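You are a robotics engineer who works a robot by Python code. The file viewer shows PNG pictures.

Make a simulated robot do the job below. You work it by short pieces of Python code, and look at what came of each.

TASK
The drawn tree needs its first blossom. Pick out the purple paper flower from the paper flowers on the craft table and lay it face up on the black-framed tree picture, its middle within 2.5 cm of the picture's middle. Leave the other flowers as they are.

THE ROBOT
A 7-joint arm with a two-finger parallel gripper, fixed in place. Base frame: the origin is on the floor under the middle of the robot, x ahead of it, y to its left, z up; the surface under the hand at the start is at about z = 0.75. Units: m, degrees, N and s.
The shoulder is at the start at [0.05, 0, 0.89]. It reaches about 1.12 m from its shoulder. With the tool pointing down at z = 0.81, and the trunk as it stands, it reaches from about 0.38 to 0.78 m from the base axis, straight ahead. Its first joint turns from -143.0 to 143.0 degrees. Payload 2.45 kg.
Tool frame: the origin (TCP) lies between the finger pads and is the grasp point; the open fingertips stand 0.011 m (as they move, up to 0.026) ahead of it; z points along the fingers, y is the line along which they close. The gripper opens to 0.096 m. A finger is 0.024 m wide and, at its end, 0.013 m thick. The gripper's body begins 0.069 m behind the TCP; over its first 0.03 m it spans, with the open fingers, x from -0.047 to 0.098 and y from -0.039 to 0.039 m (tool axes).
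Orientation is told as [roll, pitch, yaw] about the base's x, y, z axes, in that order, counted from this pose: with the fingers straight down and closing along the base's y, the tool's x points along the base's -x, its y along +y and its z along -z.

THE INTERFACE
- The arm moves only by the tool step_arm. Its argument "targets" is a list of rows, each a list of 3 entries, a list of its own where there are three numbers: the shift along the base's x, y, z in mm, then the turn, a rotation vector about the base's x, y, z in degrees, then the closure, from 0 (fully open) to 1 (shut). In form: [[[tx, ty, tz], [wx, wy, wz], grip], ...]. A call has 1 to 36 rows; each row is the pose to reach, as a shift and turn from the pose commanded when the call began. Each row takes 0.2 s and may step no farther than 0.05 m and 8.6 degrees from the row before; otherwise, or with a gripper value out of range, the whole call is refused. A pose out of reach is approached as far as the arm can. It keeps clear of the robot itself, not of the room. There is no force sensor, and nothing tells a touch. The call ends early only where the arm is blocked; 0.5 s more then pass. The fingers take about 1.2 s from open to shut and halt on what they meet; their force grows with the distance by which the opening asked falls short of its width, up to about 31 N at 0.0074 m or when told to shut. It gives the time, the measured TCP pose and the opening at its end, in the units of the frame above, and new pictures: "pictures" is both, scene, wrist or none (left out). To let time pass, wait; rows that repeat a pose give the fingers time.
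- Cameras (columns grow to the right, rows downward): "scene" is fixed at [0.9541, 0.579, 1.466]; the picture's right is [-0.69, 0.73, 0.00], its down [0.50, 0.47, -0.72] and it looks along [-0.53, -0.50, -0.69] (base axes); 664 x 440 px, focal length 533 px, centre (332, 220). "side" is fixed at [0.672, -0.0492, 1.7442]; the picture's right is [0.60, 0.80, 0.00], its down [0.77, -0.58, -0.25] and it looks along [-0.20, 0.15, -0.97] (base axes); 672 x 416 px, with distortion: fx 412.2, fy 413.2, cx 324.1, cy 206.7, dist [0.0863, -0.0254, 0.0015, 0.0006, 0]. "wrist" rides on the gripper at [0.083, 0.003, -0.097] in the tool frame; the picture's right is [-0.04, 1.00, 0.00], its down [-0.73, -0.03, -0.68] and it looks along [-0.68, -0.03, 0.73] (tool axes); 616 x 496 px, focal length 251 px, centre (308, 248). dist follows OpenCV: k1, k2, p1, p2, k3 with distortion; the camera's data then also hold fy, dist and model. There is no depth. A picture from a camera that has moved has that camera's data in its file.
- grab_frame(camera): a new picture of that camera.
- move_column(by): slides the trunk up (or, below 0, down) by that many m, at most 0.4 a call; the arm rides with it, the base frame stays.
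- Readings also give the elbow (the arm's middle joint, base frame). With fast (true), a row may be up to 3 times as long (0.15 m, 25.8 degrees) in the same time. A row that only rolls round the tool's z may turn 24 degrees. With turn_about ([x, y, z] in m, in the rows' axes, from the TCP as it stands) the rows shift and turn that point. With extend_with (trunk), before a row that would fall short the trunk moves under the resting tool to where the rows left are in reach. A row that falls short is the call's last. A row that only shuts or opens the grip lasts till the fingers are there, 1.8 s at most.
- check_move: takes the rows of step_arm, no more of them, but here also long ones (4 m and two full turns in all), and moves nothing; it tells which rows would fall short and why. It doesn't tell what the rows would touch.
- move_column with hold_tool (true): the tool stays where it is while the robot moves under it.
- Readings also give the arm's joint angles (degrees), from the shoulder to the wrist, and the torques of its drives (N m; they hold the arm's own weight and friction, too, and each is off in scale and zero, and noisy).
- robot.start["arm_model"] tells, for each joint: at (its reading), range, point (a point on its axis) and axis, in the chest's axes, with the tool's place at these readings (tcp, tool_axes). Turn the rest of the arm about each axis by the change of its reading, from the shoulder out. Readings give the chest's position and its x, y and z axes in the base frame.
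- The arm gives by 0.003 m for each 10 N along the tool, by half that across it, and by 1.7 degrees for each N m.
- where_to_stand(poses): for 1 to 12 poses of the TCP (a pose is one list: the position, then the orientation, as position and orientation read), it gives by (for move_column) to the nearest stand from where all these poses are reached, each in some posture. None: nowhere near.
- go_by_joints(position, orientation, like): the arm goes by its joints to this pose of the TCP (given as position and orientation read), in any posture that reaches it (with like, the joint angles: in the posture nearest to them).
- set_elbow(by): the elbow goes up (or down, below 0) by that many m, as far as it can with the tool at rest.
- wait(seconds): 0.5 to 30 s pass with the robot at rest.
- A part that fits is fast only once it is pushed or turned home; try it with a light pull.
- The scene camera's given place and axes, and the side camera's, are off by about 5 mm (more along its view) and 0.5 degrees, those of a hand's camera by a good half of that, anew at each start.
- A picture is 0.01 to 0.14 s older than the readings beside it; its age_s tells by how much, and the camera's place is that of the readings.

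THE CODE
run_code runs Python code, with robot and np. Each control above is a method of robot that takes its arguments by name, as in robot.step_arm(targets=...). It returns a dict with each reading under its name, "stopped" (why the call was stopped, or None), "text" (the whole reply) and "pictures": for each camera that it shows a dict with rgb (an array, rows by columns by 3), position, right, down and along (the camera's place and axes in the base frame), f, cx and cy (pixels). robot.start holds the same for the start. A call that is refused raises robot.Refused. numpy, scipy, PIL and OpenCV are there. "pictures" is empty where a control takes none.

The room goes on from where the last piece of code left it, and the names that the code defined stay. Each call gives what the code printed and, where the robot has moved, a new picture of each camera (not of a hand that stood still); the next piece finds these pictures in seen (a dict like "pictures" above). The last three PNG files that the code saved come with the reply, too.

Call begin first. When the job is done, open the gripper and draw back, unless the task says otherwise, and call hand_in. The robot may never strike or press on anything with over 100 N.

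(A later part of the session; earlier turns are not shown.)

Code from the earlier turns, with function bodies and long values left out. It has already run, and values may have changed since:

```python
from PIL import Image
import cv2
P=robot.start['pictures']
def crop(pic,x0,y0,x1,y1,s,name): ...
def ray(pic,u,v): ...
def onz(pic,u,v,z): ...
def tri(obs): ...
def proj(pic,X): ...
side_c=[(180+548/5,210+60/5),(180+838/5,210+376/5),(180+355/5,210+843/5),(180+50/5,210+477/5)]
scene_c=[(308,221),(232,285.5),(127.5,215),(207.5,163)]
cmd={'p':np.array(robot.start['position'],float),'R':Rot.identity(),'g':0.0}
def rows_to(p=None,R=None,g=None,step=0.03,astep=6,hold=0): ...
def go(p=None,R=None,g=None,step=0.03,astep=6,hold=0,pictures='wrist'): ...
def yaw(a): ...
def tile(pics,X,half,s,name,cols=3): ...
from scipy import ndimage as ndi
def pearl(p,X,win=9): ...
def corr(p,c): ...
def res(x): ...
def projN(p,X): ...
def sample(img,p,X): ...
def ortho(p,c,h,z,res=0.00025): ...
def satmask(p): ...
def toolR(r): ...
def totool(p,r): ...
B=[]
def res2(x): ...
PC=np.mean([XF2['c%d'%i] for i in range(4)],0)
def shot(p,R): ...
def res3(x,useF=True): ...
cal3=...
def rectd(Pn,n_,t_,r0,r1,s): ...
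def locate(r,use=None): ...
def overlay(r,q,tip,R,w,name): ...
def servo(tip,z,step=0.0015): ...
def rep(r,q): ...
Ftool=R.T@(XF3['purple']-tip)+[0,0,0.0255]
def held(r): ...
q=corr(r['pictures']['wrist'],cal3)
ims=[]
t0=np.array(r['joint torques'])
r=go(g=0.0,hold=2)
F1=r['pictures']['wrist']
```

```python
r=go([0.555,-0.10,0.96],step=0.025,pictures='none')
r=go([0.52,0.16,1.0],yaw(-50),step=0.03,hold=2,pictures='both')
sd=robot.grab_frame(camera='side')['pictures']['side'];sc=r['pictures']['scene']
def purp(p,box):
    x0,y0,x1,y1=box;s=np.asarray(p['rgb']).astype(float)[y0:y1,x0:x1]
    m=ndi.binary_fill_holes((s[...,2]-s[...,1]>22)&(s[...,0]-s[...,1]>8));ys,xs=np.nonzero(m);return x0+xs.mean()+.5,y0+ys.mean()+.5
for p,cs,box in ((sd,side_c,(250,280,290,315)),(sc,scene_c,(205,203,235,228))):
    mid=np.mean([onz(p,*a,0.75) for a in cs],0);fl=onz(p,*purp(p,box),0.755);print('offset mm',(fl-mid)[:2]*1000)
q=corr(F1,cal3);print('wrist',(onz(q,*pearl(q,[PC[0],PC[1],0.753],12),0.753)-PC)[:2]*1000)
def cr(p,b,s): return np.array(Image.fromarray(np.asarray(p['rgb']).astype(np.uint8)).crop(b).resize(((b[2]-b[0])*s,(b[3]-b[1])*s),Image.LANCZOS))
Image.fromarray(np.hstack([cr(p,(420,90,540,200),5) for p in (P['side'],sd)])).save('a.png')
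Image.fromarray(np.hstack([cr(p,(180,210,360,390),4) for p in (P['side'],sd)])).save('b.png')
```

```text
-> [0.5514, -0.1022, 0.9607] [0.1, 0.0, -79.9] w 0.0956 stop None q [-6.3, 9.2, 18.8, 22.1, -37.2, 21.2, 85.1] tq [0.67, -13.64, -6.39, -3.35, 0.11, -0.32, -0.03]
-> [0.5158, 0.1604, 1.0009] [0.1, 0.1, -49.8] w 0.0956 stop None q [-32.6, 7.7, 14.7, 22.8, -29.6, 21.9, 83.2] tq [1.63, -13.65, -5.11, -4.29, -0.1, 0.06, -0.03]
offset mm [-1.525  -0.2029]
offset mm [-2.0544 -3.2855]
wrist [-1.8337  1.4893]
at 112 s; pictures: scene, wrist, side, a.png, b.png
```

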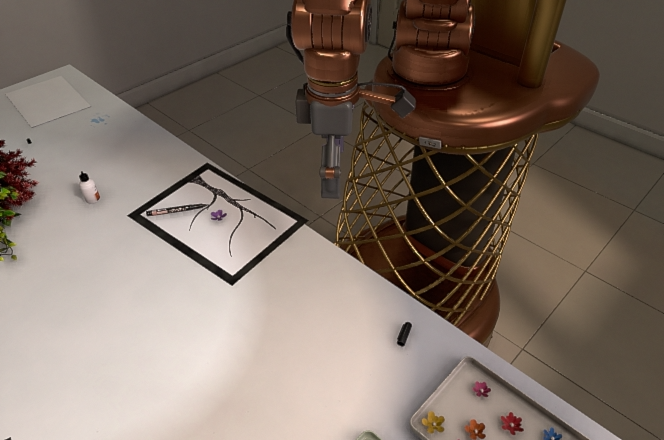

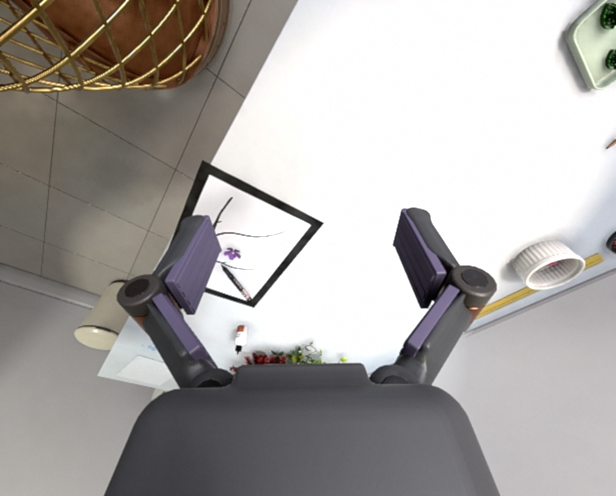

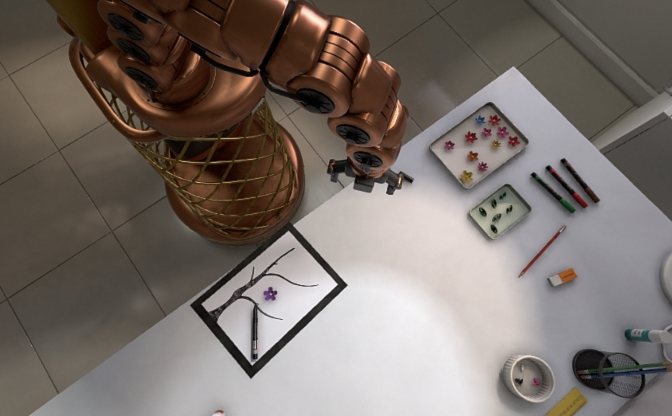

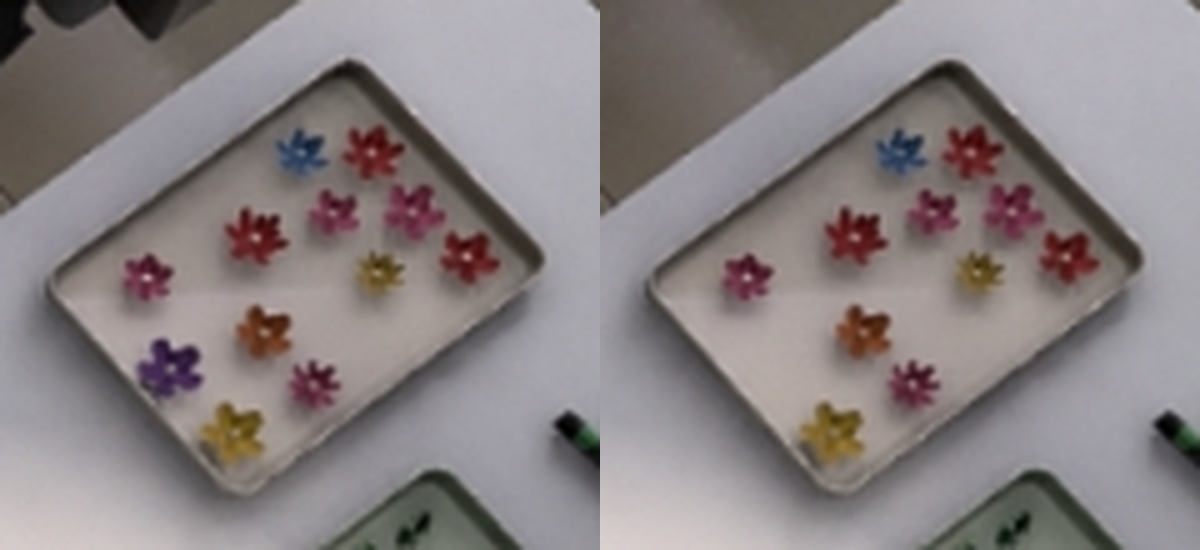

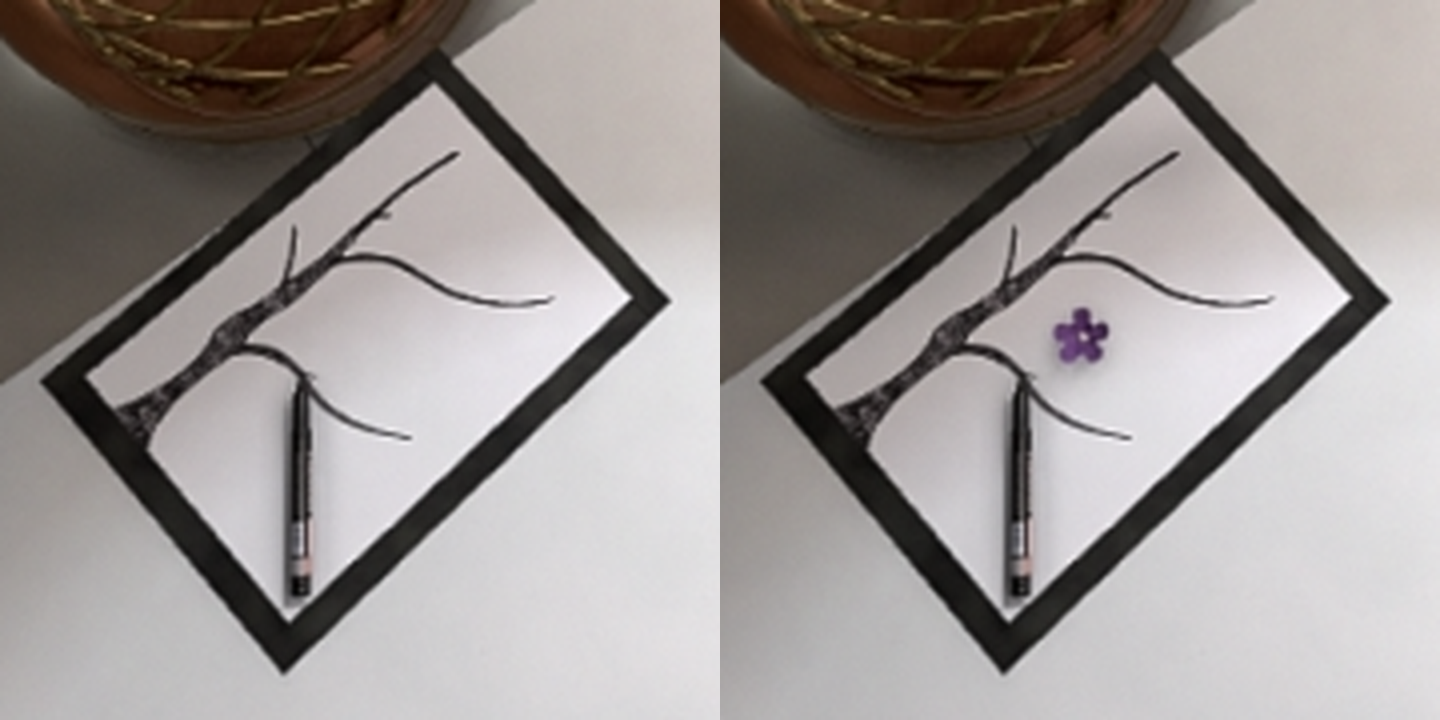

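Request:
hand_in()

```text
Handed in.
```

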